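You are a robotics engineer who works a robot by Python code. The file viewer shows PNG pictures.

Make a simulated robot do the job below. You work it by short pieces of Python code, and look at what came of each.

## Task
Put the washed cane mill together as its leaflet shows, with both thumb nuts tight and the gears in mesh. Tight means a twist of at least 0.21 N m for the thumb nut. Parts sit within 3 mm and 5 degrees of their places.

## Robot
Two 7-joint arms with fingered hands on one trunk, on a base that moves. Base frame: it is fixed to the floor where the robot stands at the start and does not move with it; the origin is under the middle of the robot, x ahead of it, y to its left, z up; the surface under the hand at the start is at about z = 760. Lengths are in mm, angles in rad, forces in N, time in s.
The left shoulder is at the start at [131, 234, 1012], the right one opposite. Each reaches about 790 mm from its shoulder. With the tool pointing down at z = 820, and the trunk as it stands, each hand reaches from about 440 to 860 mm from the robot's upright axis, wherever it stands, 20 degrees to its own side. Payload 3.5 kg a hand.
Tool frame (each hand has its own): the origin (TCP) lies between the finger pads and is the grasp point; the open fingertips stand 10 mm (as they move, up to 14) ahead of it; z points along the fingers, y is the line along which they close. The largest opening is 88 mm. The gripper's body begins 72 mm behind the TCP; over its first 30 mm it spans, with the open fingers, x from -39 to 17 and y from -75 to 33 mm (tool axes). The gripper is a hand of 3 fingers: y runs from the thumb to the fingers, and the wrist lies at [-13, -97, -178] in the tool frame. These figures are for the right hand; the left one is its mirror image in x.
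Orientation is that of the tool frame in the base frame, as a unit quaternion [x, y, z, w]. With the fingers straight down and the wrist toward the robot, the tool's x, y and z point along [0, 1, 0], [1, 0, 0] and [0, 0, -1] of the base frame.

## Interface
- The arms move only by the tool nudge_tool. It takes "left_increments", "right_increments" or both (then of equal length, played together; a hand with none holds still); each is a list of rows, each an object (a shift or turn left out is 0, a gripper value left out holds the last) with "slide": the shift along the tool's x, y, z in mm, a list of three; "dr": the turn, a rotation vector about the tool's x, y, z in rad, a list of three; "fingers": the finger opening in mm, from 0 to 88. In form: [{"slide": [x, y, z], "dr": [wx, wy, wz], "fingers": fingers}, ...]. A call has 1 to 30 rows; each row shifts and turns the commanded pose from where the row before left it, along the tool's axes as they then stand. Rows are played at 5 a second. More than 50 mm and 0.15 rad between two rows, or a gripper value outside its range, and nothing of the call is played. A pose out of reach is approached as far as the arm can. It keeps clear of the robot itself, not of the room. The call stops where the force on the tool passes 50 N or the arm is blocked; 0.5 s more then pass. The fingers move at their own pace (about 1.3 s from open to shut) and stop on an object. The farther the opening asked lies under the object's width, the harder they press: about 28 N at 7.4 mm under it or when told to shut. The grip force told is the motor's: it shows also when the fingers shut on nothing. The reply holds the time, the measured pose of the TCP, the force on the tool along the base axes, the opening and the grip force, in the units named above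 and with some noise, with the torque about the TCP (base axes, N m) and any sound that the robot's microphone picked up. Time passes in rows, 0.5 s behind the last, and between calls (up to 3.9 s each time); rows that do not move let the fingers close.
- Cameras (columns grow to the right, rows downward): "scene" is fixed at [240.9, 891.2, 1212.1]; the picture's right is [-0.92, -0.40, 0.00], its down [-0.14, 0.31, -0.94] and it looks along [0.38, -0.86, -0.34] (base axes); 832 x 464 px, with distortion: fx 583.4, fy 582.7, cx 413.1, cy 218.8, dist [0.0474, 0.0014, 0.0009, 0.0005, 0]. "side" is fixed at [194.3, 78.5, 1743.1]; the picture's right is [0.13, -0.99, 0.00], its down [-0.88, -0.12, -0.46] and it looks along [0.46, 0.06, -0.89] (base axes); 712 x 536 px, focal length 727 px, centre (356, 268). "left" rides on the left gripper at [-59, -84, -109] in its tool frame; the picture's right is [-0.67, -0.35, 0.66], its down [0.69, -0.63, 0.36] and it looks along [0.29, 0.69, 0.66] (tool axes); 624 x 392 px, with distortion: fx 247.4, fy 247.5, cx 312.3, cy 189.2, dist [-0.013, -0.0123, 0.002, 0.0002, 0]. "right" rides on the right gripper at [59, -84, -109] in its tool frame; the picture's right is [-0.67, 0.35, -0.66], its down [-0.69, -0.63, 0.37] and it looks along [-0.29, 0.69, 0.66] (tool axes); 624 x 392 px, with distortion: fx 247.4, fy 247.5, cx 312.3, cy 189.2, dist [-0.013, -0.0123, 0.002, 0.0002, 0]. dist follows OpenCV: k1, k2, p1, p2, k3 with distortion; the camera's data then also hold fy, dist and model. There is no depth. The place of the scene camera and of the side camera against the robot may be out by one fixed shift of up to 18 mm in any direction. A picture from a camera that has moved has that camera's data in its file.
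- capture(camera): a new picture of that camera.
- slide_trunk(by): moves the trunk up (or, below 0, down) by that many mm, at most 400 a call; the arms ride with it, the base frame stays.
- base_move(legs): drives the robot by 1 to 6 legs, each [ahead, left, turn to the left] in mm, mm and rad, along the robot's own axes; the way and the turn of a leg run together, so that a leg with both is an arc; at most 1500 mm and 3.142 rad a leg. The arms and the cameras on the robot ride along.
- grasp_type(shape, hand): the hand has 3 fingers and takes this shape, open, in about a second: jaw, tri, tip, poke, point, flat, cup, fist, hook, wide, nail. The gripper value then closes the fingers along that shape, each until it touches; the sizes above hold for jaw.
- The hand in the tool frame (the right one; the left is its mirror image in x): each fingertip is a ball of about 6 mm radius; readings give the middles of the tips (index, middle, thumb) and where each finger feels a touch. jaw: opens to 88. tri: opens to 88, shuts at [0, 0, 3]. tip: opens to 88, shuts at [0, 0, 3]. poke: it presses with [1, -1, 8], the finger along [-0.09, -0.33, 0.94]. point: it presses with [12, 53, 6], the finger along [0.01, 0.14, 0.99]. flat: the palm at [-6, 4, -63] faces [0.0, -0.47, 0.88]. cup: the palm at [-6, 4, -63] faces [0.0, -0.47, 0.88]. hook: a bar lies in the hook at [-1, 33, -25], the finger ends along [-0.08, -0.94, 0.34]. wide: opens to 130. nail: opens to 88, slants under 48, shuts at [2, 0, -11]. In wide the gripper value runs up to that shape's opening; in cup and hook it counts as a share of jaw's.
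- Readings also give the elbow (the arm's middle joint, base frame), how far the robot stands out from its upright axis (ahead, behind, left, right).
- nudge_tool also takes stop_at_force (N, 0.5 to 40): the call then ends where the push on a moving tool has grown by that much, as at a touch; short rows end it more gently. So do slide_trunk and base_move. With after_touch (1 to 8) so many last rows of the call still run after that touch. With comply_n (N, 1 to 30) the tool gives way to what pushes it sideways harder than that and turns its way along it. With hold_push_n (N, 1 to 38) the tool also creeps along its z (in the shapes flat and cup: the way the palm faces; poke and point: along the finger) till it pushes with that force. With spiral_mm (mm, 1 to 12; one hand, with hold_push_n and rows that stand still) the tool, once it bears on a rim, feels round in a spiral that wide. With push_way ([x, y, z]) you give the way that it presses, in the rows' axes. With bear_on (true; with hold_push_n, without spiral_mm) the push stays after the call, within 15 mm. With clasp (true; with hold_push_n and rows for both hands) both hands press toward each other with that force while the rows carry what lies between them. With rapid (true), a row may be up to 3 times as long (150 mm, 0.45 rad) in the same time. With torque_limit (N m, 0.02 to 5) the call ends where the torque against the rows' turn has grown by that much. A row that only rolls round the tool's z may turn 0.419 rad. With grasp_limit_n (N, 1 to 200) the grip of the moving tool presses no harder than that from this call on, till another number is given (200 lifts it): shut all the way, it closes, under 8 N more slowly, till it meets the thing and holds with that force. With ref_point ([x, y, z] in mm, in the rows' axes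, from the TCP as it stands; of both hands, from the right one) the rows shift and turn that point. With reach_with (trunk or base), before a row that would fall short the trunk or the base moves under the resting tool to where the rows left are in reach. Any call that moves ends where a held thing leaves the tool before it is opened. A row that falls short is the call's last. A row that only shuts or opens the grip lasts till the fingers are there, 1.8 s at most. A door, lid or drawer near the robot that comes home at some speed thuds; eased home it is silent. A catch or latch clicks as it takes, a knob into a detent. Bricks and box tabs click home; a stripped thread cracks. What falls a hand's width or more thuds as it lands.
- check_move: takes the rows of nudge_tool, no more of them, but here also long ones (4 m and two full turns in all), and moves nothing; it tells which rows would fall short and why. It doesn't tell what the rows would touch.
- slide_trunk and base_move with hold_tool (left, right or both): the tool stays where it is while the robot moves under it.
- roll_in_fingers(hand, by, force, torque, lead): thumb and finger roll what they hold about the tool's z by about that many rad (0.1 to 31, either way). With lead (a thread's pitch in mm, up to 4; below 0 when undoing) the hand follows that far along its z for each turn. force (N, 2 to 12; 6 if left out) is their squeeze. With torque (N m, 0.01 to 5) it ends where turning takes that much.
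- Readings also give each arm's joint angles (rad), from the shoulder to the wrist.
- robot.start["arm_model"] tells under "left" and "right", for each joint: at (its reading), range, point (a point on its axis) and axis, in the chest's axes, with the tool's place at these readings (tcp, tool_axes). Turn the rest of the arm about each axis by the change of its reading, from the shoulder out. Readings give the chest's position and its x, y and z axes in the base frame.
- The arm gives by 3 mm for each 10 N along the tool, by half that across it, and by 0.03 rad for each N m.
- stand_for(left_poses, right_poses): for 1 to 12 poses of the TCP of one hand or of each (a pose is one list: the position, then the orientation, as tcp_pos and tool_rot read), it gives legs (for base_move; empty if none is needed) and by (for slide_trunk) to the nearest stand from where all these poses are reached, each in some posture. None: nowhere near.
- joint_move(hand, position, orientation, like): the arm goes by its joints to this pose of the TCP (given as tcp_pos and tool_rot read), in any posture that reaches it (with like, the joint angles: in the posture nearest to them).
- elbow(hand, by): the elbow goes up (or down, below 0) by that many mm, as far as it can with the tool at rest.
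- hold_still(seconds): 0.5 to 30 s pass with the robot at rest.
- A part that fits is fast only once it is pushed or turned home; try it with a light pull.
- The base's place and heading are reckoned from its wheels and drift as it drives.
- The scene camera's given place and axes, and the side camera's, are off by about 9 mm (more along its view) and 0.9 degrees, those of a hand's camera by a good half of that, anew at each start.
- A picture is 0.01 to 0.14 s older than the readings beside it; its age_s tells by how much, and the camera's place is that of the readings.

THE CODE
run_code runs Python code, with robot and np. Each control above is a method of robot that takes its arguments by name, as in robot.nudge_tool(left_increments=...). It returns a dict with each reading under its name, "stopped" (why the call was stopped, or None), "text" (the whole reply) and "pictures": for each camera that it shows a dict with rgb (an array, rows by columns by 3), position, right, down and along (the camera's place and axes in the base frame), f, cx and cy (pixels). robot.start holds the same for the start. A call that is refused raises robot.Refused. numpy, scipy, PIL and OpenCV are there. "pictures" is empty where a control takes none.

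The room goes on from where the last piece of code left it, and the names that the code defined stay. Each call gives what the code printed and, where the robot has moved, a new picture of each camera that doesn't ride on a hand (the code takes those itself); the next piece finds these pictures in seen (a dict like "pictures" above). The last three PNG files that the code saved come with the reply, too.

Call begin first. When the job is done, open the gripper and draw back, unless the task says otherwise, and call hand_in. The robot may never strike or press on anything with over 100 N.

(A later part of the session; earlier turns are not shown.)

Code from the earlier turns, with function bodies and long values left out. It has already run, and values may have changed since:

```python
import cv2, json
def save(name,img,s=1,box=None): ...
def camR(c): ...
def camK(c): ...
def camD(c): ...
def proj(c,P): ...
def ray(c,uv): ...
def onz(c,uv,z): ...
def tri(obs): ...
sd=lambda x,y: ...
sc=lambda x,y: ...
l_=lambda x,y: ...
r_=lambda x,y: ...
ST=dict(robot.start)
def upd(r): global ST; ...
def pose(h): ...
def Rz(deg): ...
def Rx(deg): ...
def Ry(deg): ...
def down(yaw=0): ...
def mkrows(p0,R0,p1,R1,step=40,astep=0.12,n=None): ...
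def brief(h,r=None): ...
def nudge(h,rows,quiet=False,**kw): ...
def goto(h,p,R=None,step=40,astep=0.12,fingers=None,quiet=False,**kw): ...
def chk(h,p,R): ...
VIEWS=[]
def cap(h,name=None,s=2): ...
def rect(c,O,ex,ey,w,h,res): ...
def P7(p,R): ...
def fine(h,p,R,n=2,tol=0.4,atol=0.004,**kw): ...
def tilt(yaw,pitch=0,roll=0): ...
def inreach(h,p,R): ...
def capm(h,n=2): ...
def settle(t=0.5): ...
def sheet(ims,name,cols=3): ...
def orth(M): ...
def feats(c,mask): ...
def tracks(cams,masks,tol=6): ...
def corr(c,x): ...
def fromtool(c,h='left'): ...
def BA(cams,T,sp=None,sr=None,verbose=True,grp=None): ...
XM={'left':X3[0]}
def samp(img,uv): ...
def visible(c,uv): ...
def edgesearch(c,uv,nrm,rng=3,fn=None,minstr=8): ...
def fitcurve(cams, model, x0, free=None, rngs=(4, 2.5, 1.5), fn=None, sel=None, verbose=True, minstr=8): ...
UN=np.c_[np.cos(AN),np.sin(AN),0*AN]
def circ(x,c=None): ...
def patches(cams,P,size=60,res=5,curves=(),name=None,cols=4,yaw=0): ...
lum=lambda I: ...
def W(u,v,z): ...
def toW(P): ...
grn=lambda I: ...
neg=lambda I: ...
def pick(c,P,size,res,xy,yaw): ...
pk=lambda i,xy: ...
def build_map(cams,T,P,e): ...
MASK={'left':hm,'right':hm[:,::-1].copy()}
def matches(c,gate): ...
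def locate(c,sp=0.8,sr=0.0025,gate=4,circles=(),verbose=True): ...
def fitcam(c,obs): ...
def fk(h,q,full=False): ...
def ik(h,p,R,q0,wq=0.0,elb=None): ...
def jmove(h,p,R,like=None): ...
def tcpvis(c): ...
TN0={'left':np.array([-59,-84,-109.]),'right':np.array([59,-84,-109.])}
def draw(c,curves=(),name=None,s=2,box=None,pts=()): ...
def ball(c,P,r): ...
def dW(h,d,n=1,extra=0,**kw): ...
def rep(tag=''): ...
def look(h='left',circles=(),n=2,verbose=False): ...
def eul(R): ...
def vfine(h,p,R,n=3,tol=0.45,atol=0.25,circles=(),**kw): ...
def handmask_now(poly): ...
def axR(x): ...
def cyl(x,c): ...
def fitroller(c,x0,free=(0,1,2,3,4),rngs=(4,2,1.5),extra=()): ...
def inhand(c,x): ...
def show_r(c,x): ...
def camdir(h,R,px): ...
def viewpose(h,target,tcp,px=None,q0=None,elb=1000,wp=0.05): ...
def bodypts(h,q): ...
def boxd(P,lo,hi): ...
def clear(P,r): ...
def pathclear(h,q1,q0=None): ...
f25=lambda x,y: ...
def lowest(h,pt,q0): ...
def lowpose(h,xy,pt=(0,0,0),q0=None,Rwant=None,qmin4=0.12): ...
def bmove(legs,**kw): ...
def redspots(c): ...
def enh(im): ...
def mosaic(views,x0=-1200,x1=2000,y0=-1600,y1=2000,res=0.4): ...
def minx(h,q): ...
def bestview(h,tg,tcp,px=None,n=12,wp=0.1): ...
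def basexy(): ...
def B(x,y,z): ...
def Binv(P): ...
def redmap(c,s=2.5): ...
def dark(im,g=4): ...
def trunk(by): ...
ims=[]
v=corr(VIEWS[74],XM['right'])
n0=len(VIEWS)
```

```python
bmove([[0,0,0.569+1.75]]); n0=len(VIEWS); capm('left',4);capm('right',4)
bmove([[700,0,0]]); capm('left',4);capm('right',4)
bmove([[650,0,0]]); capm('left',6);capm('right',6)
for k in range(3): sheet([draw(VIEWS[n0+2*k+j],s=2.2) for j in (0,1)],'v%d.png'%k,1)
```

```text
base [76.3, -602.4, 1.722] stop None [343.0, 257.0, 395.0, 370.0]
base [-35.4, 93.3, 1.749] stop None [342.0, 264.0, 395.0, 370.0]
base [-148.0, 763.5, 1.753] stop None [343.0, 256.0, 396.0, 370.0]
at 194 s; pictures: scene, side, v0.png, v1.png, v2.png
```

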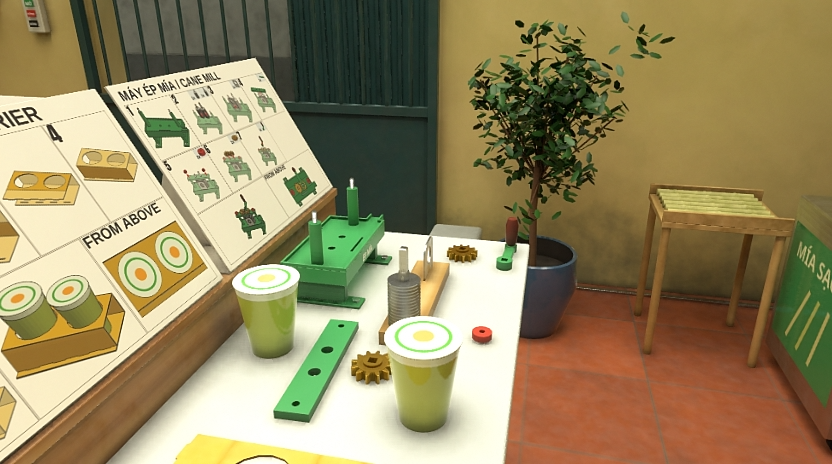

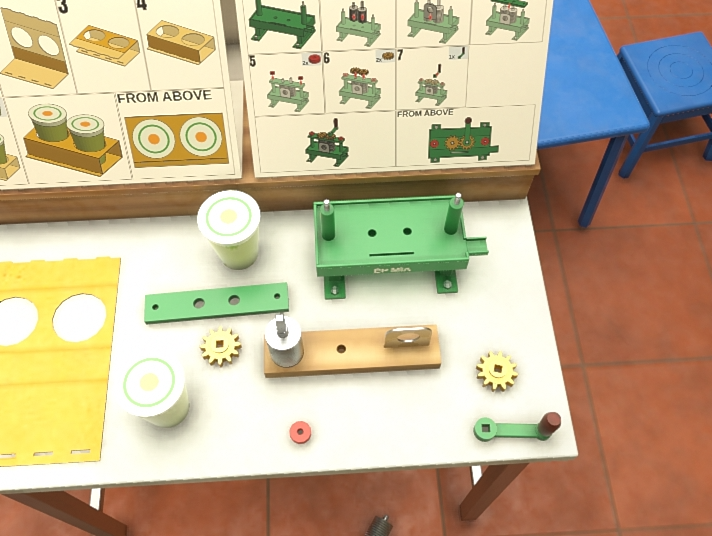

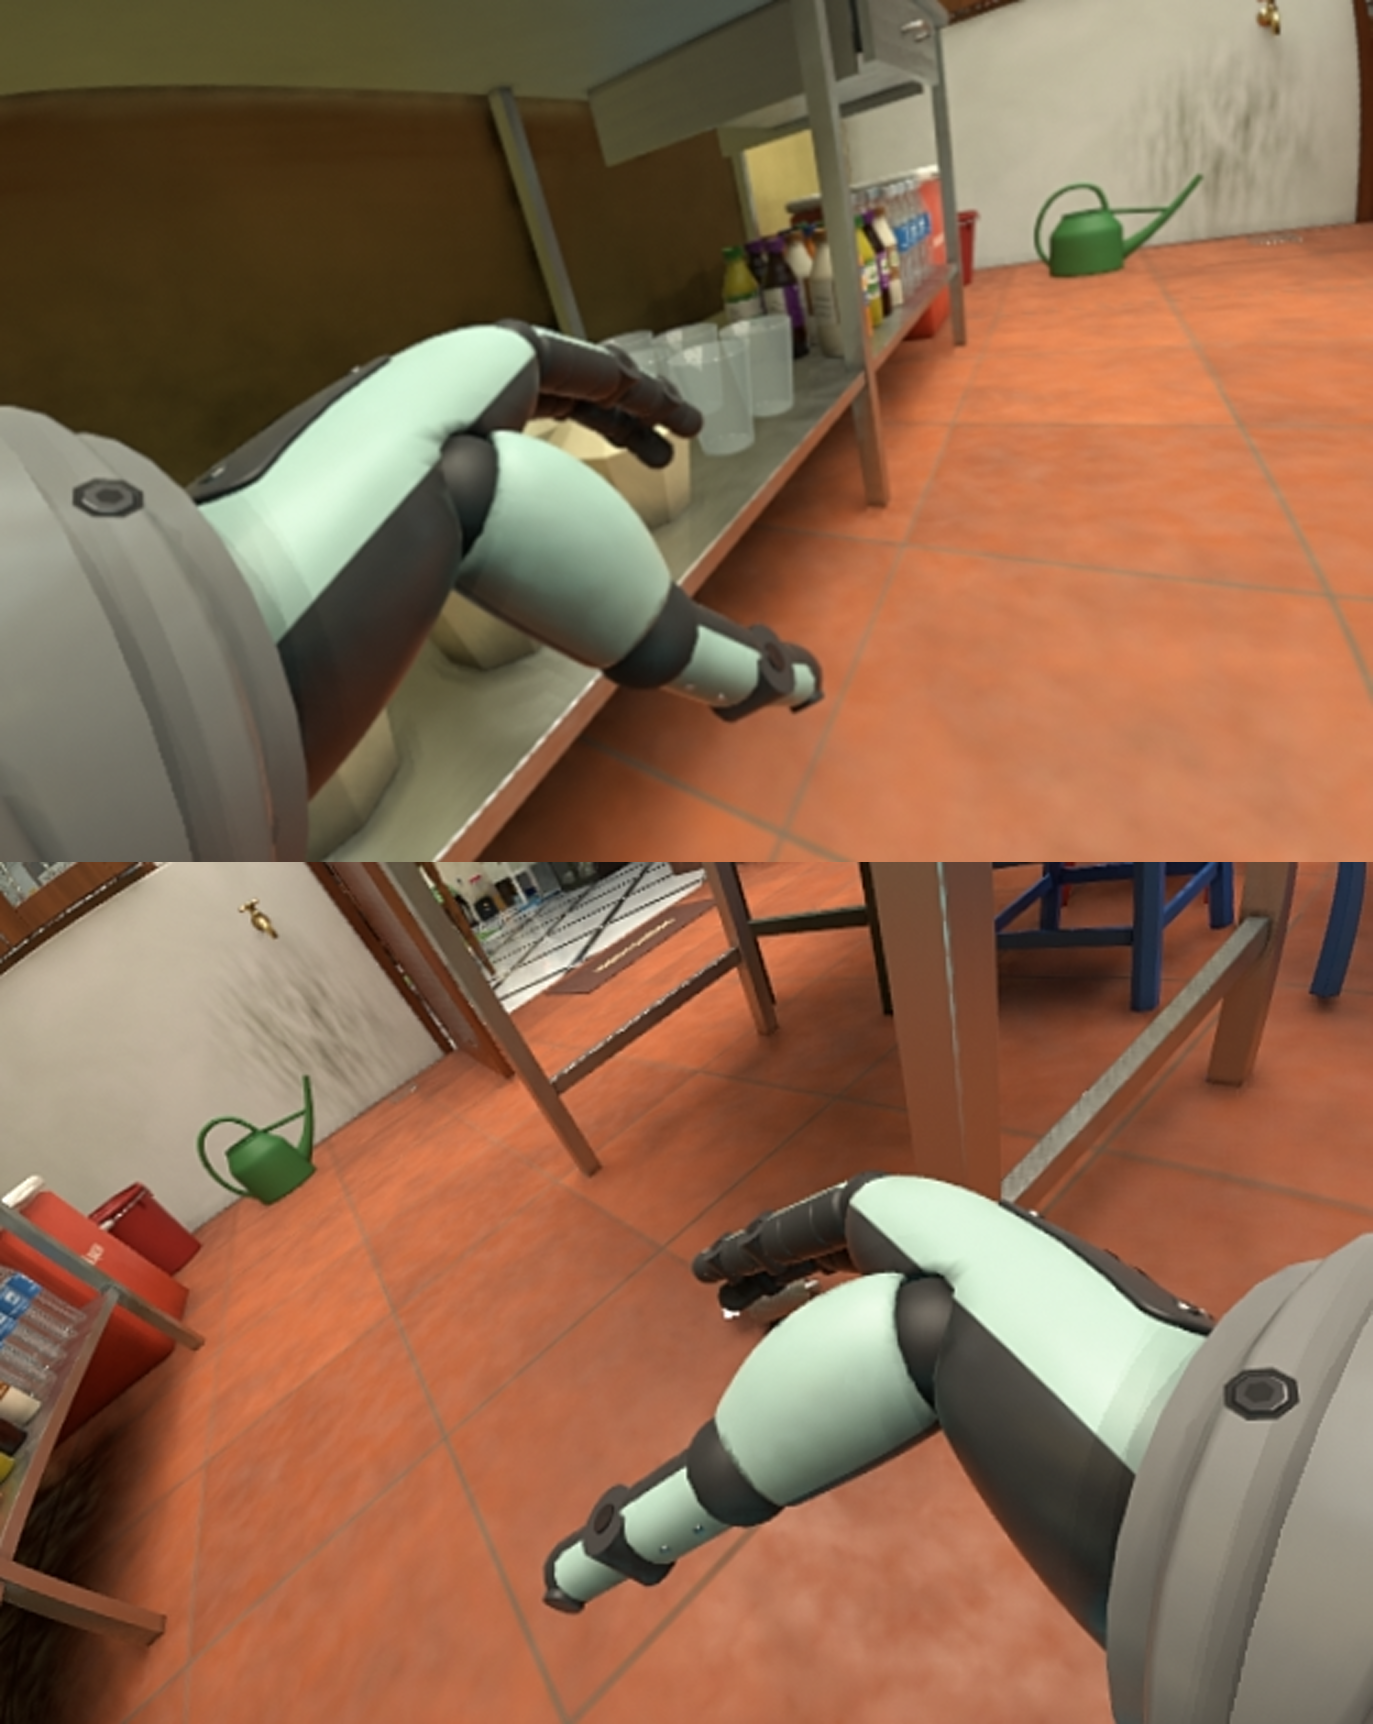

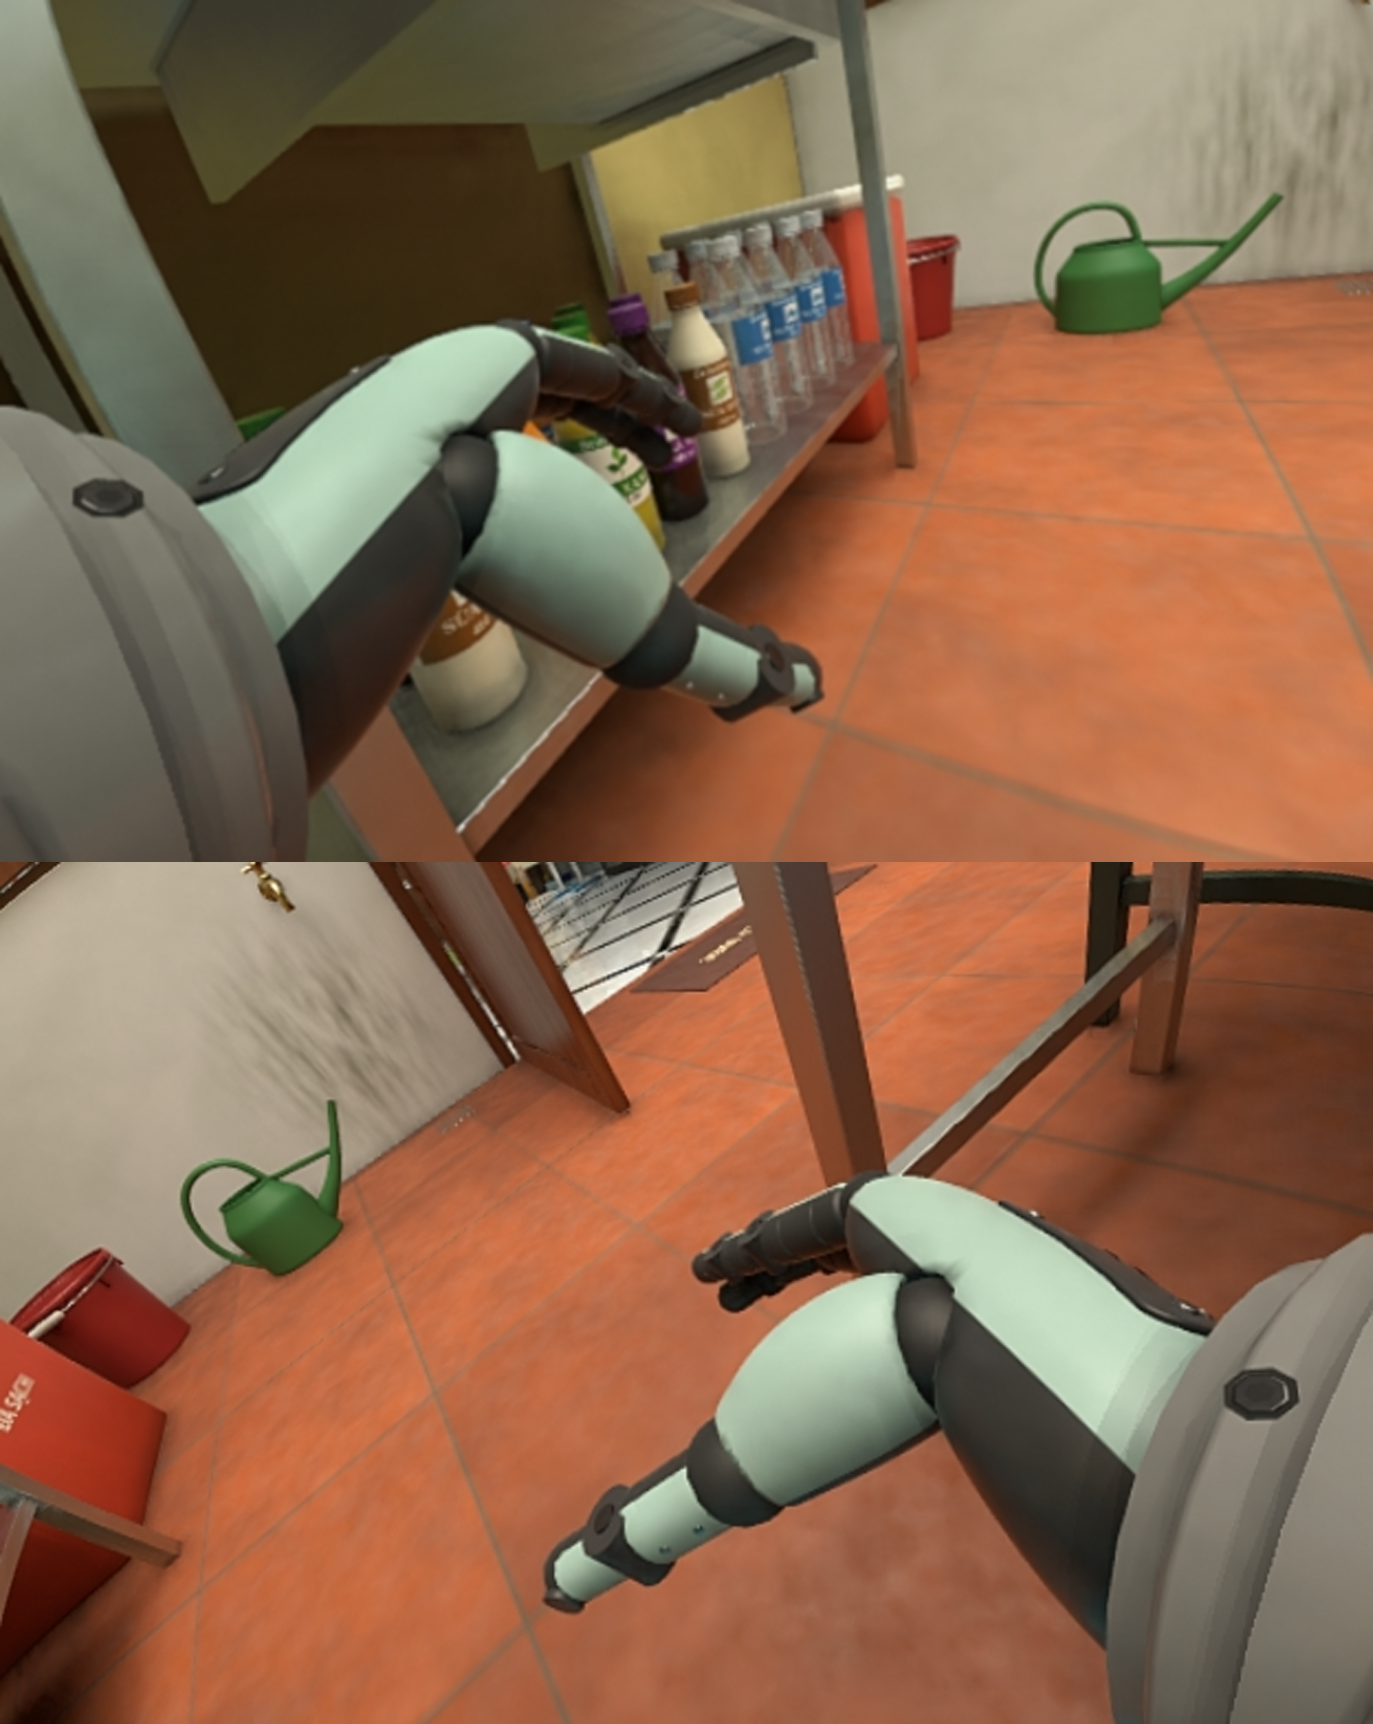

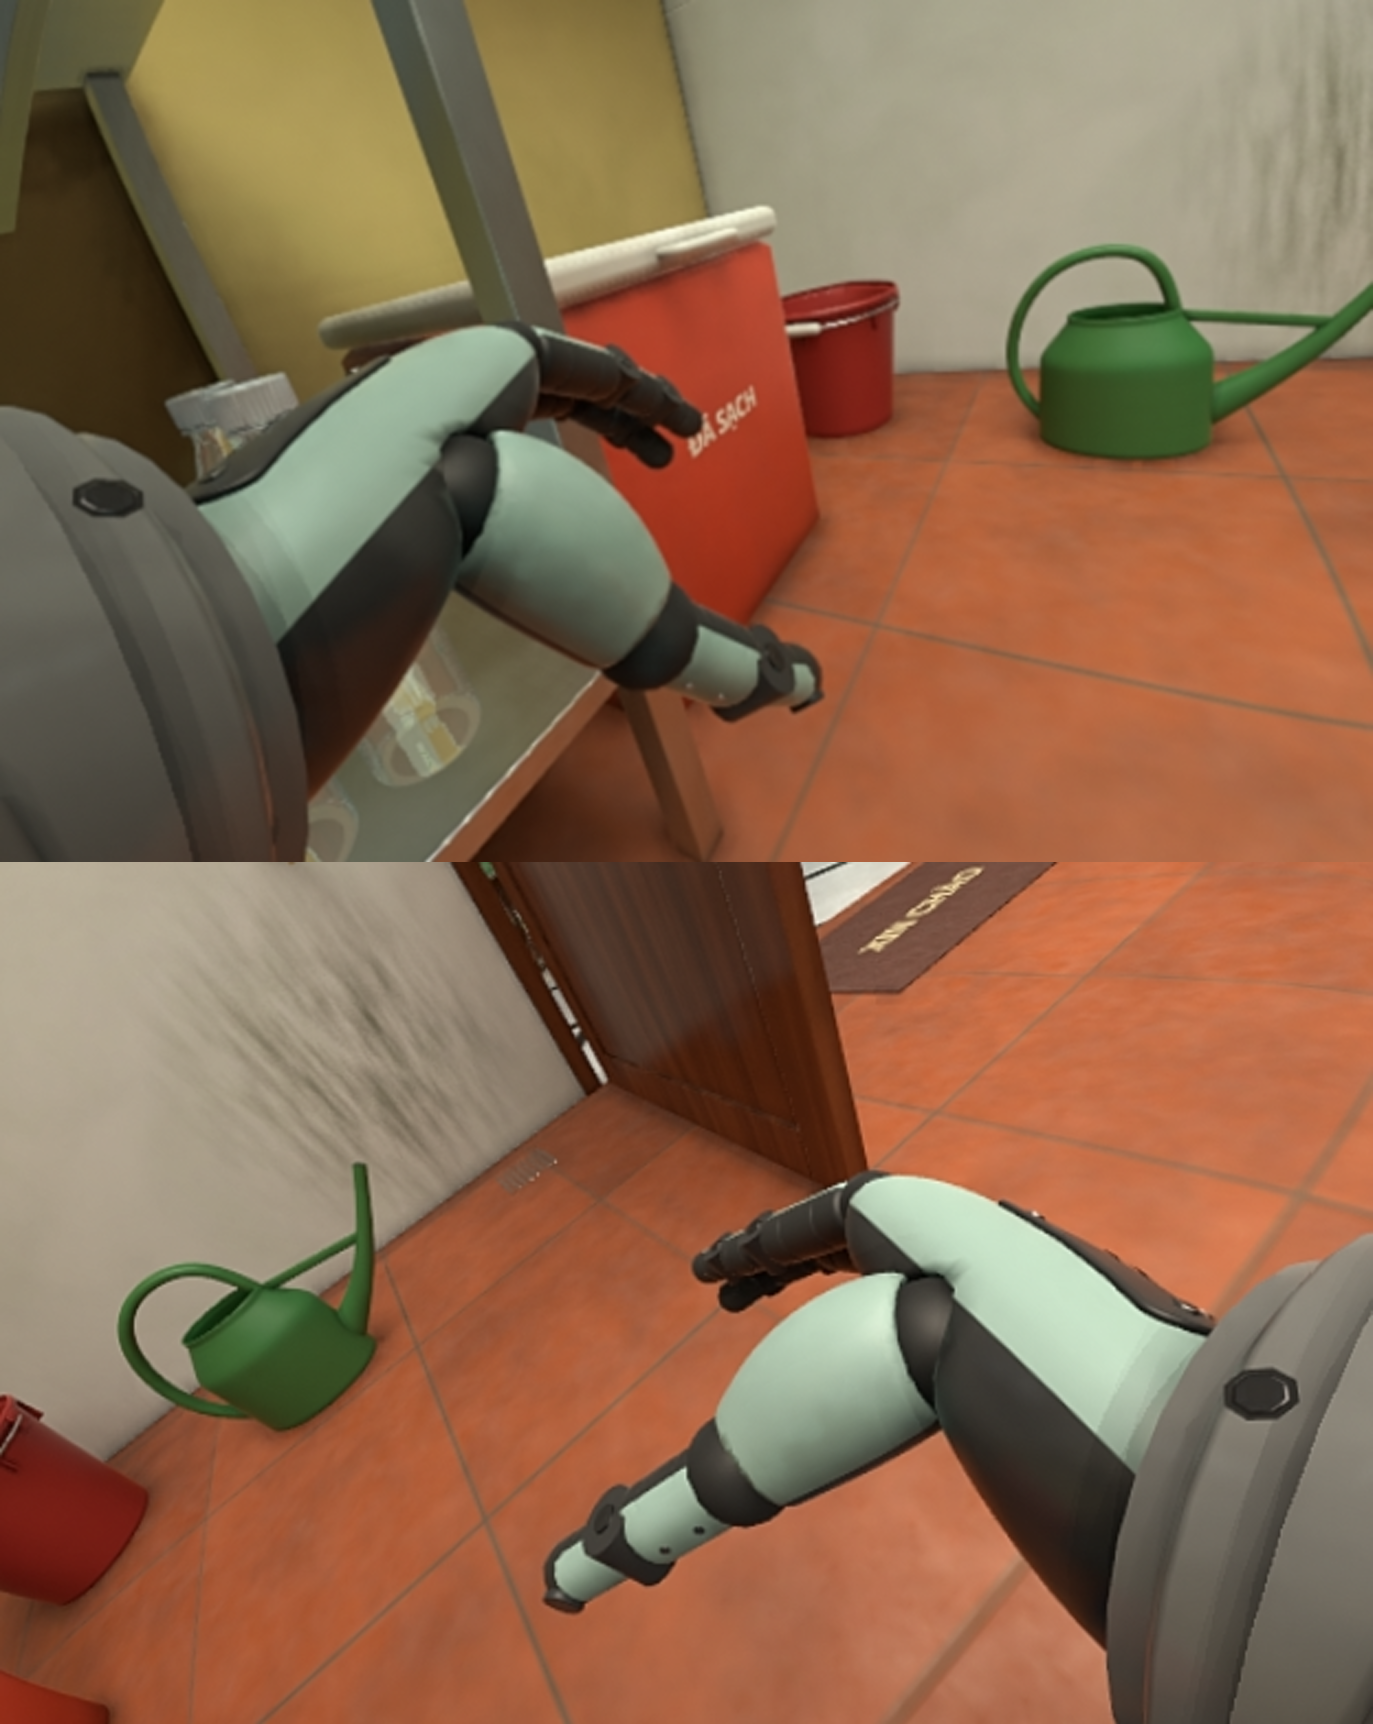

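```python
bmove([[350,-100,0]]); n0=len(VIEWS)
bmove([[0,0,-1.3]]); capm('left',6);capm('right',6)
bmove([[0,0,-0.7]]); capm('left',6);capm('right',6)
bmove([[0,0,-1.1]]); capm('left',4);capm('right',4)
for k in range(3): sheet([draw(VIEWS[n0+2*k+j],s=2.2) for j in (0,1)],'v%d.png'%k,1)
```

```text
base [-111.3, 1132.8, 1.747] stop None [343.0, 254.0, 395.0, 370.0]
base [-111.0, 1133.8, 0.471] stop None [343.0, 262.0, 395.0, 370.0]
base [-112.2, 1132.5, -0.227] stop None [343.0, 257.0, 395.0, 370.0]
base [-109.6, 1131.8, -1.309] stop None [343.0, 245.0, 395.0, 370.0]
at 206 s; pictures: scene, side, v0.png, v1.png, v2.png
```

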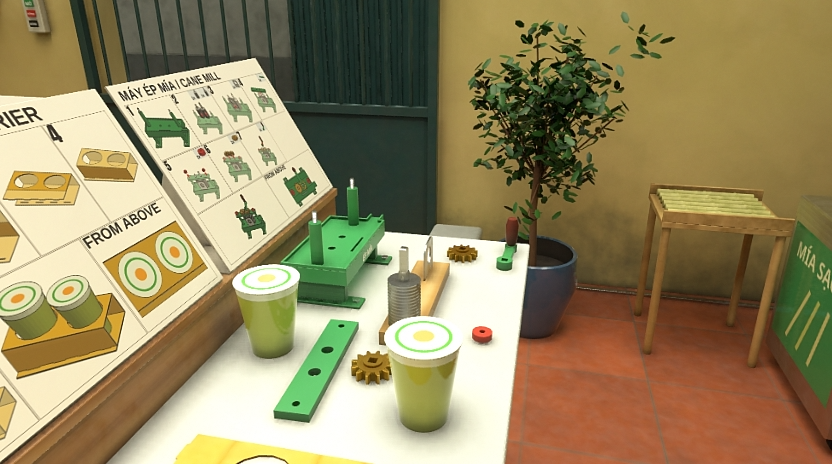

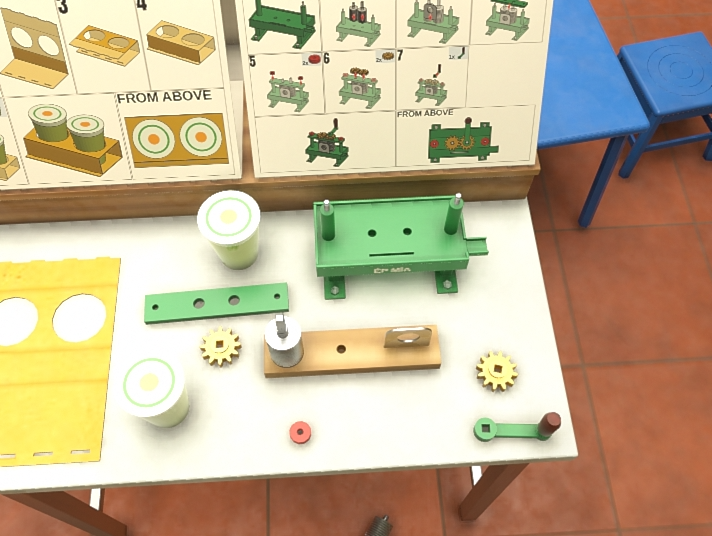

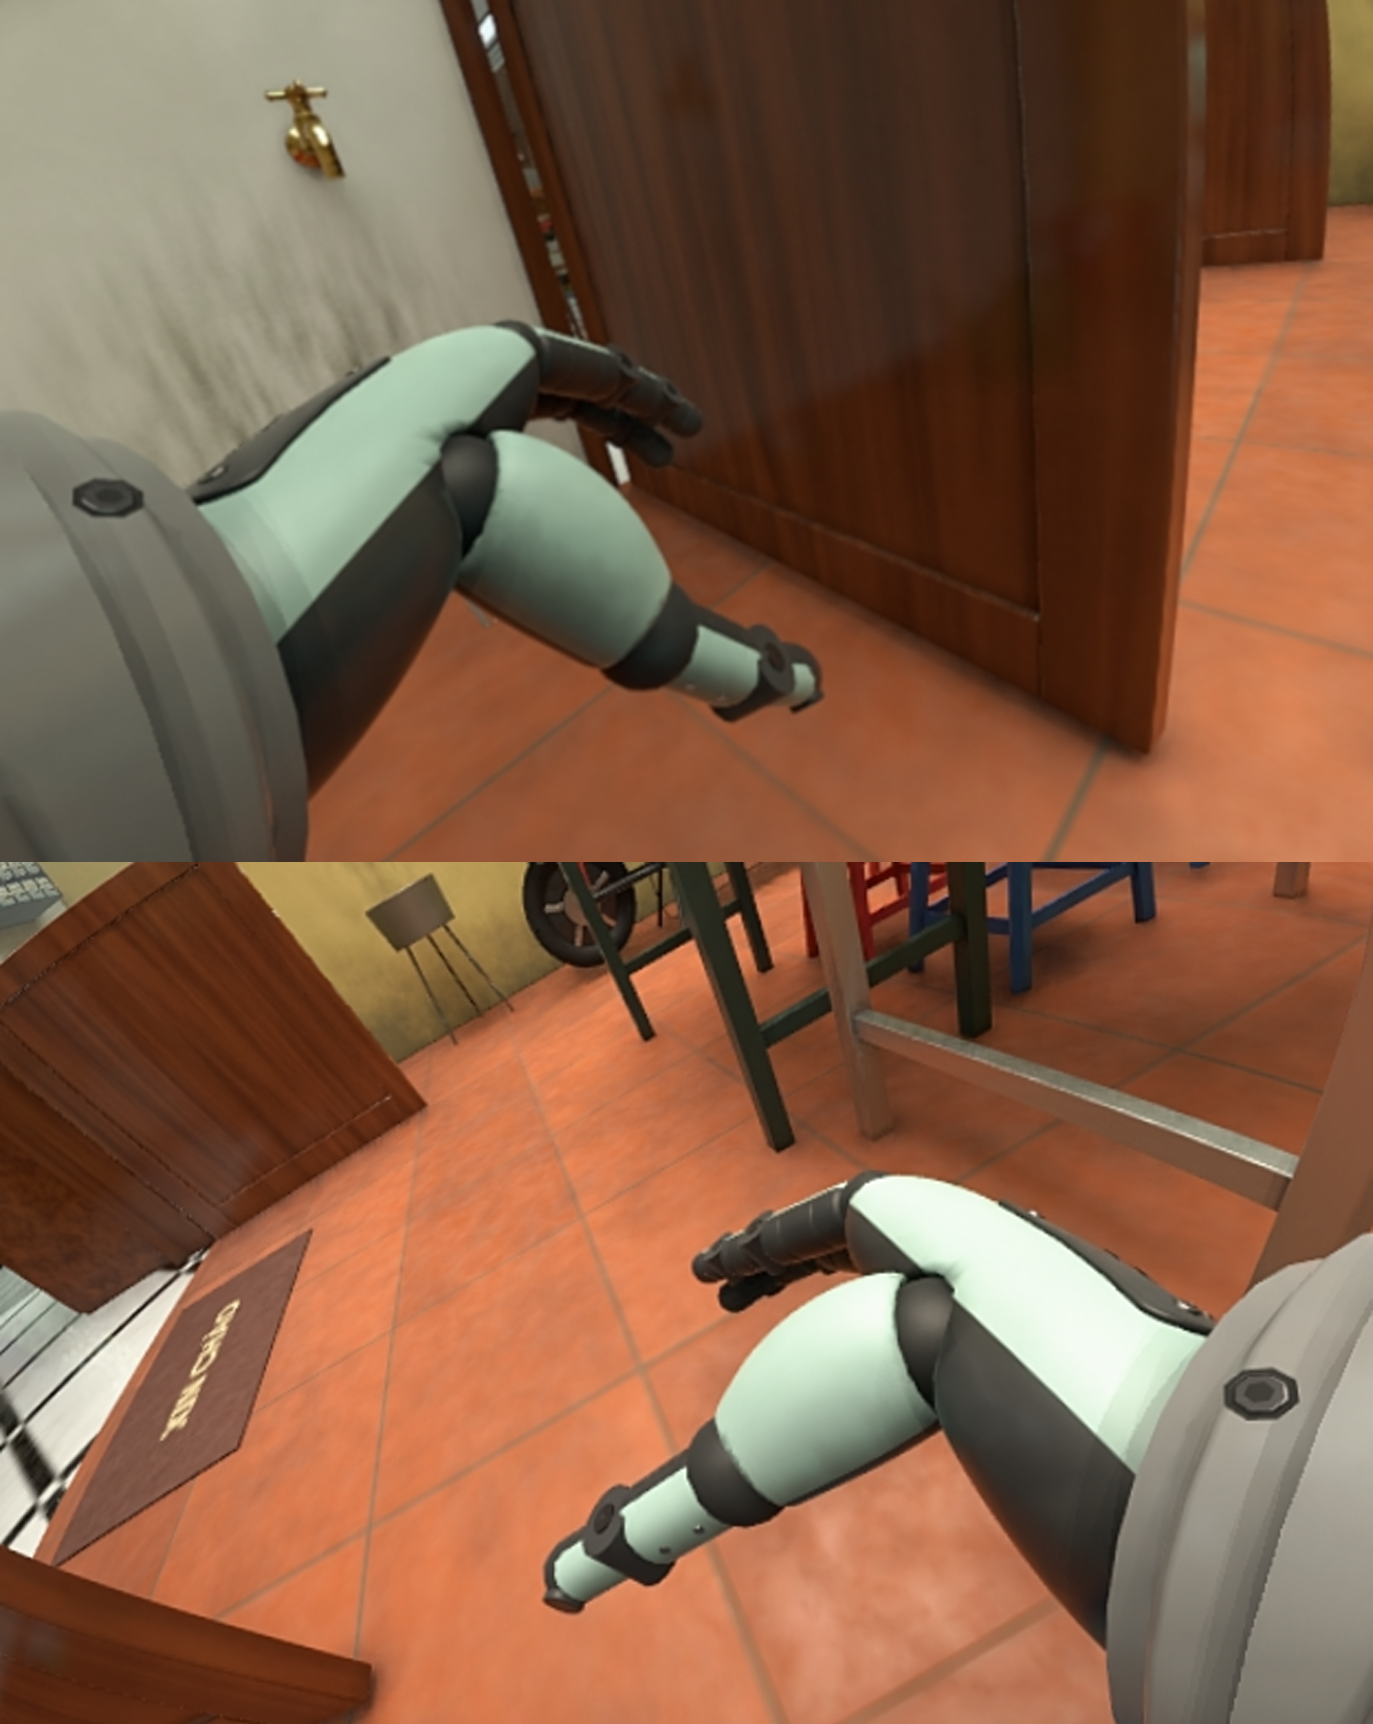

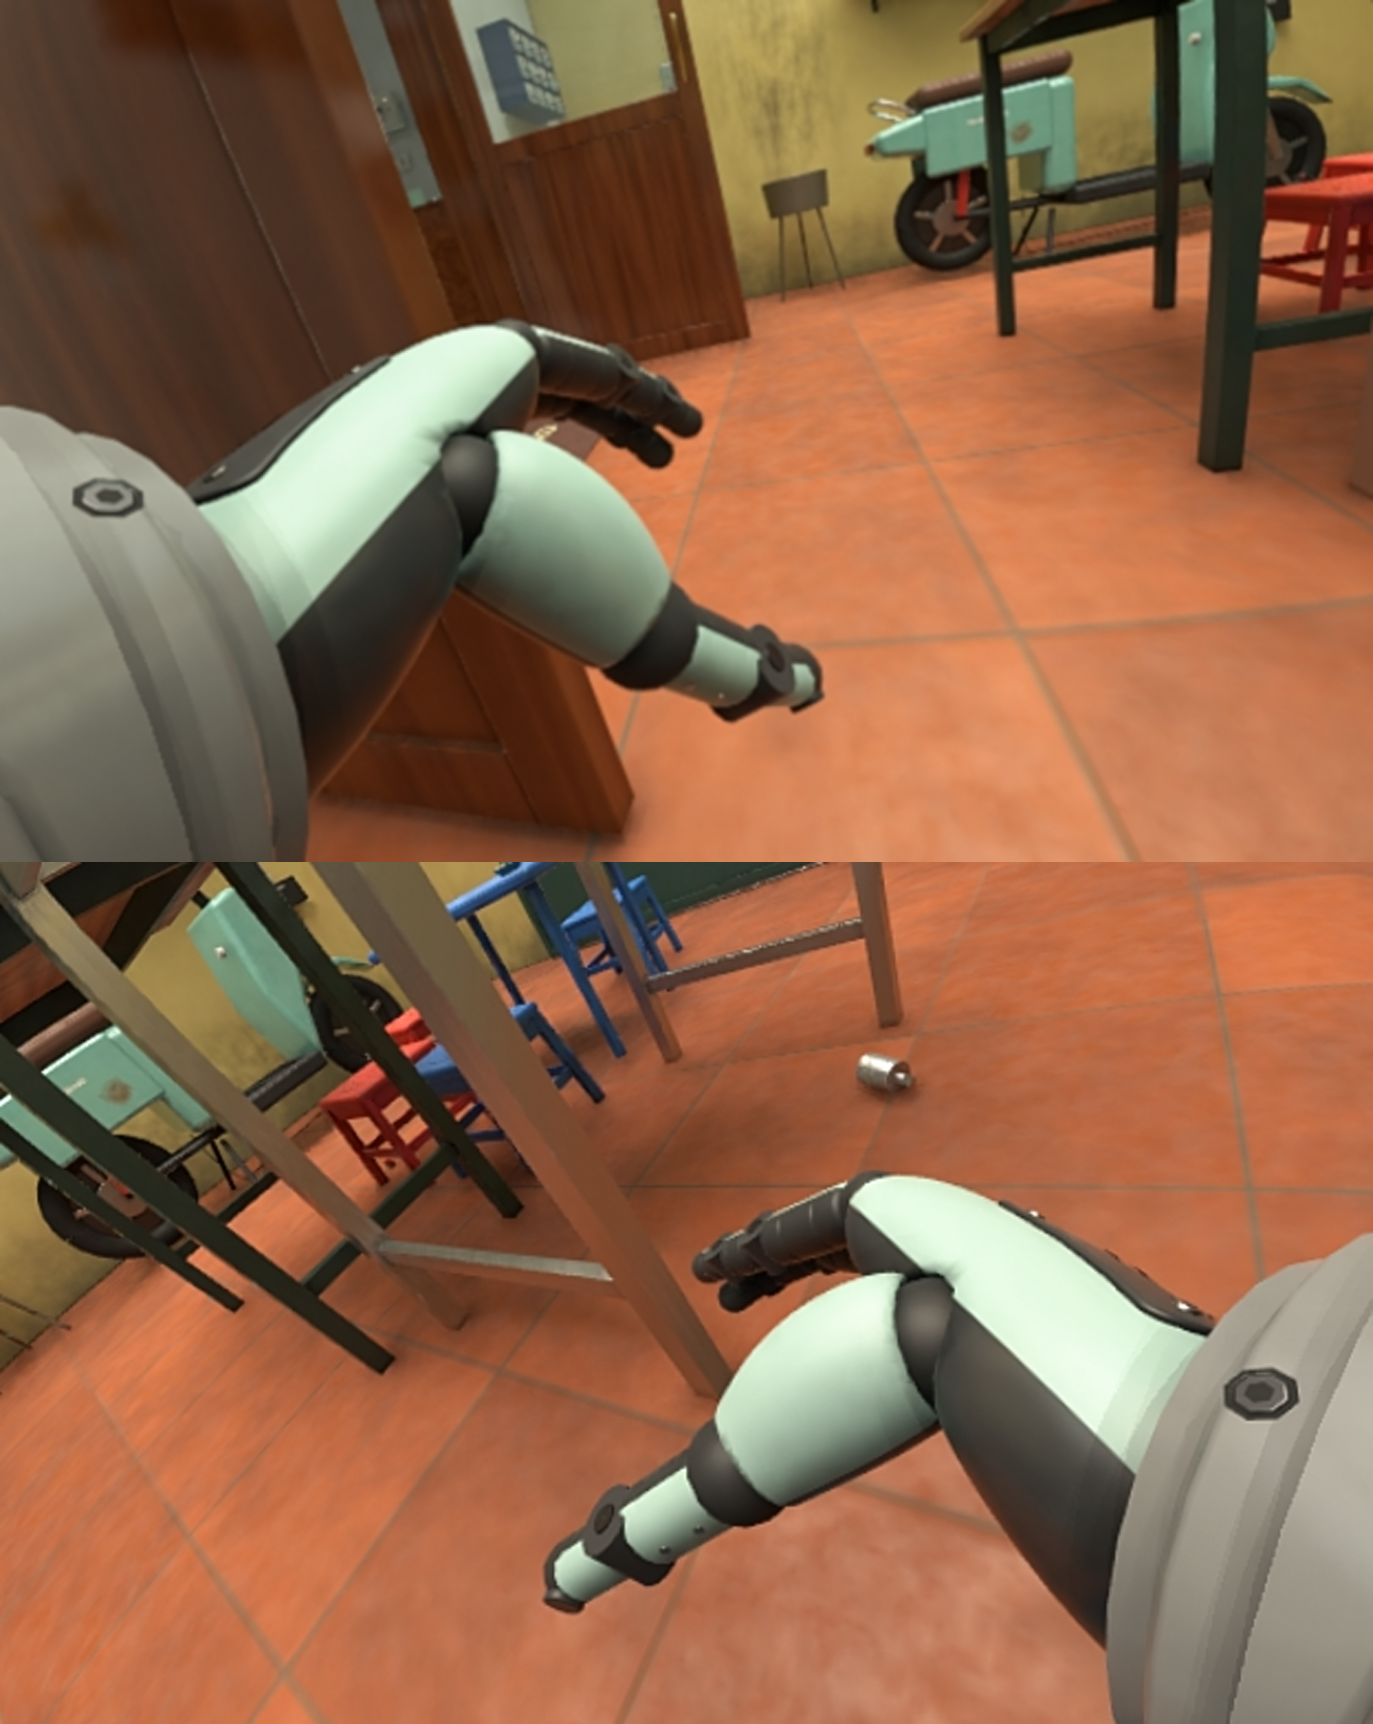

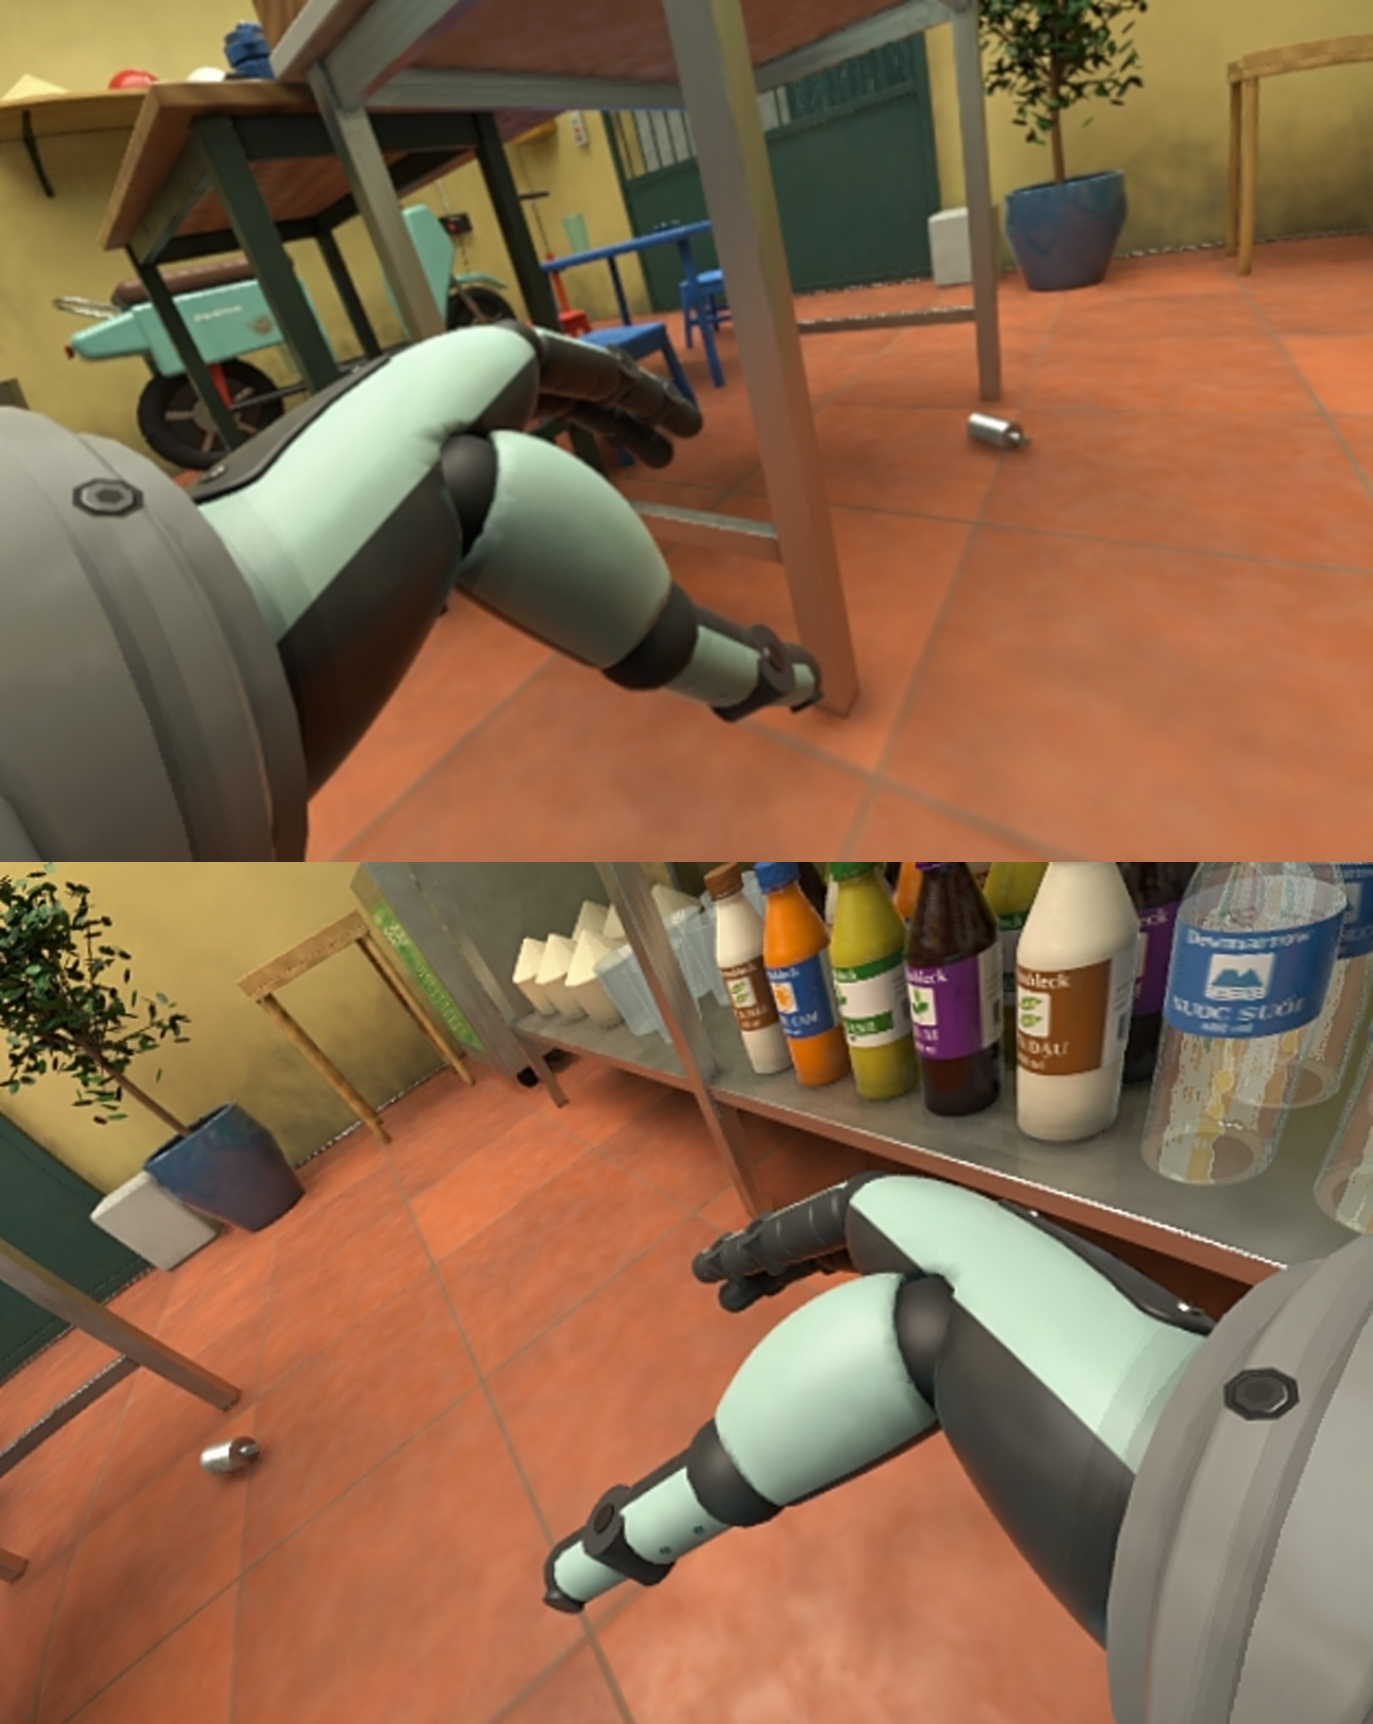

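```python
v=corr(VIEWS[n0+3],XM['right']); uv=(390/2.2,(1163-862)/2.2); Pn=onz(v,uv,6); print(Pn)
ims=[]
for k in VIEWS[58:]:
    if k['cam'] not in('left','right'): continue
    c=corr(k,XM[k['cam']]);c['mask']=MASK[k['cam']];q=(Pn-c['position'])@camR(c).T
    if q[2]<100 or np.hypot(q[0],q[1])>1.6*q[2]: continue
    u=proj(c,Pn)
    if visible(c,u)[0]:
        x,y=u[0].round().astype(int);x=np.clip(x,30,594);y=np.clip(y,30,362)
        im=draw(c,[Pn+45*UN[::3]],s=6,box=(x-30,y-30,x+30,y+30));cv2.putText(im,'%d d=%d'%(k['id'],np.linalg.norm(q)),(3,14),0,.5,(255,255,255));ims.append(im)
sheet(ims,'a.png',5)
```

```text
[1824.22  517.85    6.  ]
at 206 s; pictures: a.png
```

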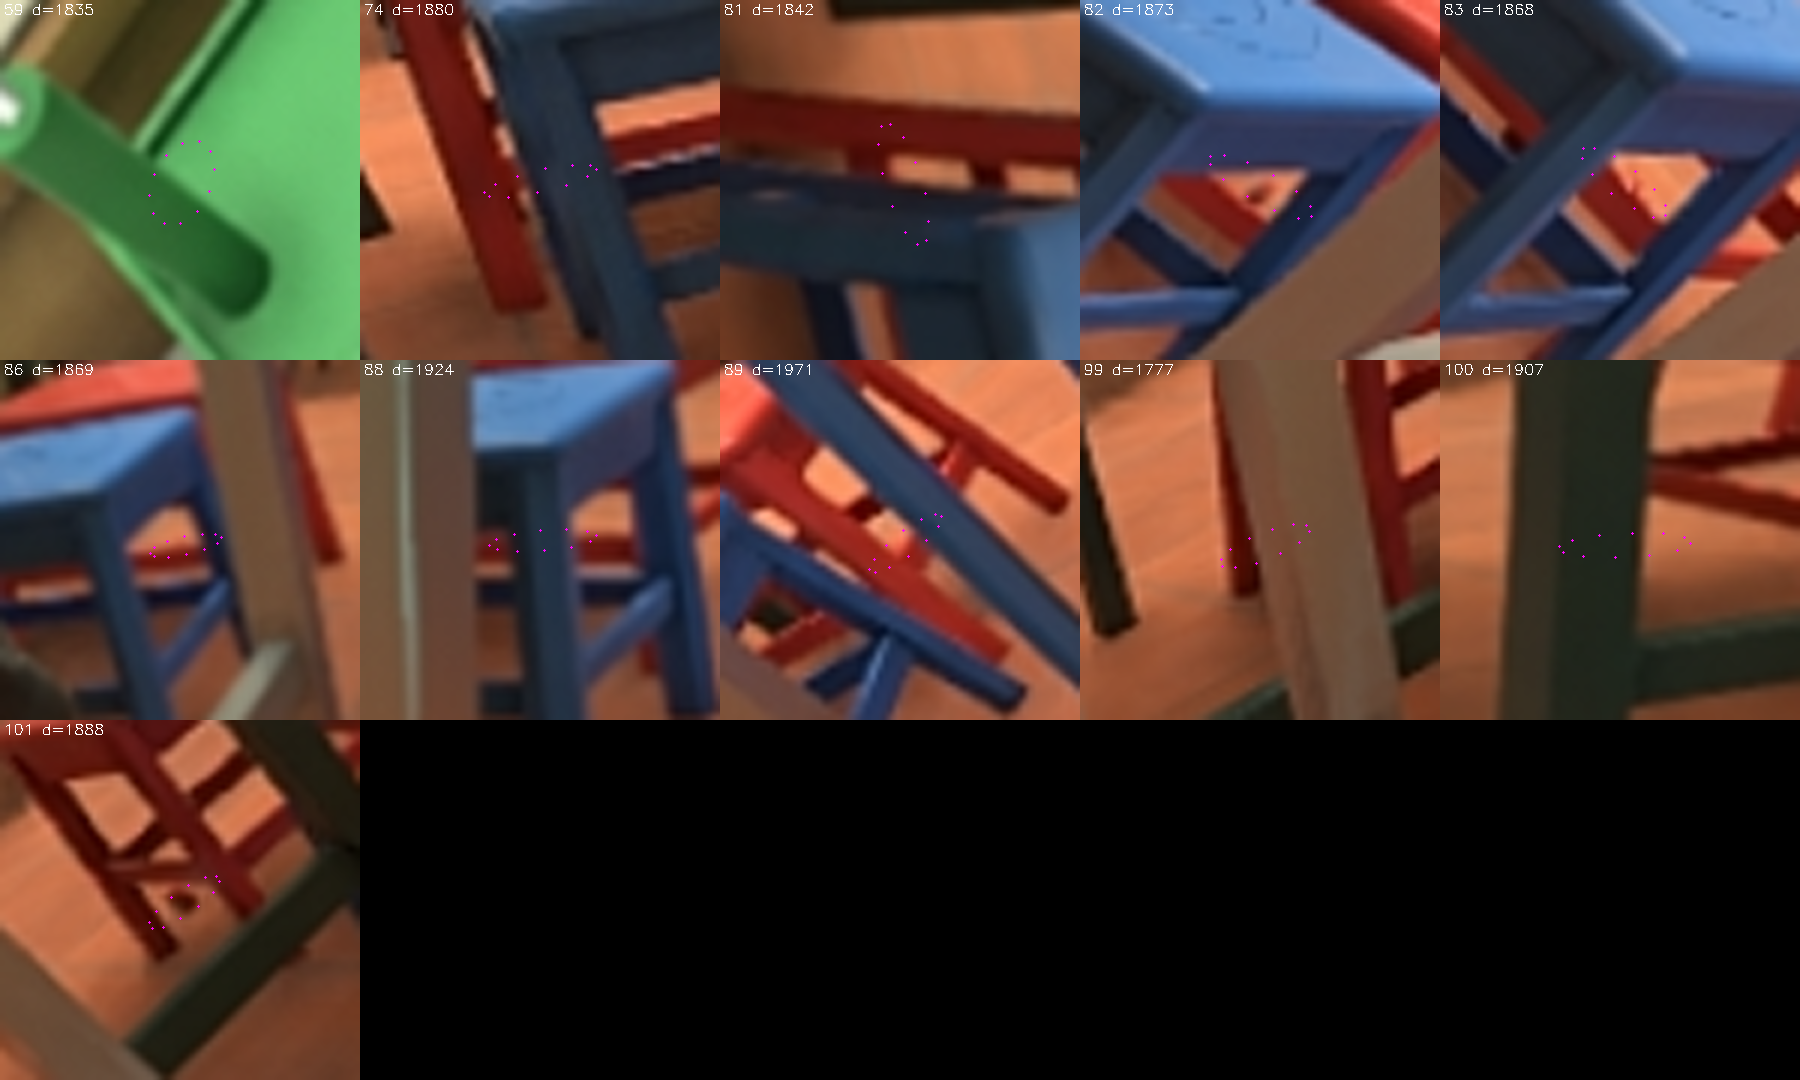

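```python
def fl(i,x,y,s=2.2,z=0):
    k=VIEWS[i]; return onz(corr(k,XM[k['cam']]),((x+.5)/s-.5,(y+.5)/s-.5),z).round(0)[:2]
def t2(*o,s=2.2): 
    P,e=tri([(corr(VIEWS[i],XM[VIEWS[i]['cam']]),((x+.5)/s-.5,(y+.5)/s-.5)) for i,x,y in o]); return P.round(0),e
print('door1',fl(98,1150,755),fl(100,622,833),fl(99,372,1712-862),'door2',fl(100,750,338),fl(99,427,1105-862))
print('dark legs',fl(99,783,1150-862),fl(99,978,1037-862),fl(99,648,1040-862),fl(99,767,972-862))
print('grey legs',fl(99,878,1138-862),fl(102,840,715),fl(101,890,1027-862),fl(101,673,1060-862))
print('red stool',fl(101,383,1182-862),fl(99,812,957-862),fl(89,357,1208-862),'blue stool',fl(99,1022,992-862),fl(99,1146,921-862),fl(99,917,970-862))
print('red stool2',fl(89,403,1162-862),fl(89,482,1122-862),'bluetable',fl(89,397,1297-862),fl(89,570,1183-862),fl(89,392,1185-862))
print('scooter',fl(100,945,270),fl(89,485,1023-862))
c=corr(VIEWS[102],XM['left']);f22=lambda x,y:((x+.5)/2.2-.5,(y+.5)/2.2-.5)
print('dark top corners',onz(c,f22(150,85),760).round(0),onz(c,f22(105,245),760).round(0),onz(corr(VIEWS[100],XM['left']),f22(962,35),760).round(0),'grey top',onz(c,f22(272,62),760).round(0))
print(t2((82,(1277+.5)*2.2/2.5,0*0+372*2.2/2.5),(101,390,1163-862)))
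```

```text
door1 [ 362. 1517.] [ 357. 1526.] [ 347. 1518.] door2 [2153. 1897.] [2180. 1881.]
dark legs [947. 904.] [1015.  542.] [1722. 1054.] [1786.  686.]
grey legs [871. 777.] [378. 700.] [545. -97.] [1053.   -5.]
red stool [1752.  582.] [1732.  575.] [1732.  279.] blue stool [1091.  419.] [1143.  157.] [1363.  471.]
red stool2 [1900.  175.] [1903. -100.] bluetable [1211.  -21.] [1339. -404.] [1770.  173.]
scooter [2953. 1159.] [3110.   91.]
dark top corners [989. 964. 760.] [1976. 1160.  760.] [1947. 1099.  760.] grey top [947. 838. 760.]
(array([1521.,  560.,   36.]), [54.1, 54.1])
at 206 s; pictures: none, as the robot has not moved
```

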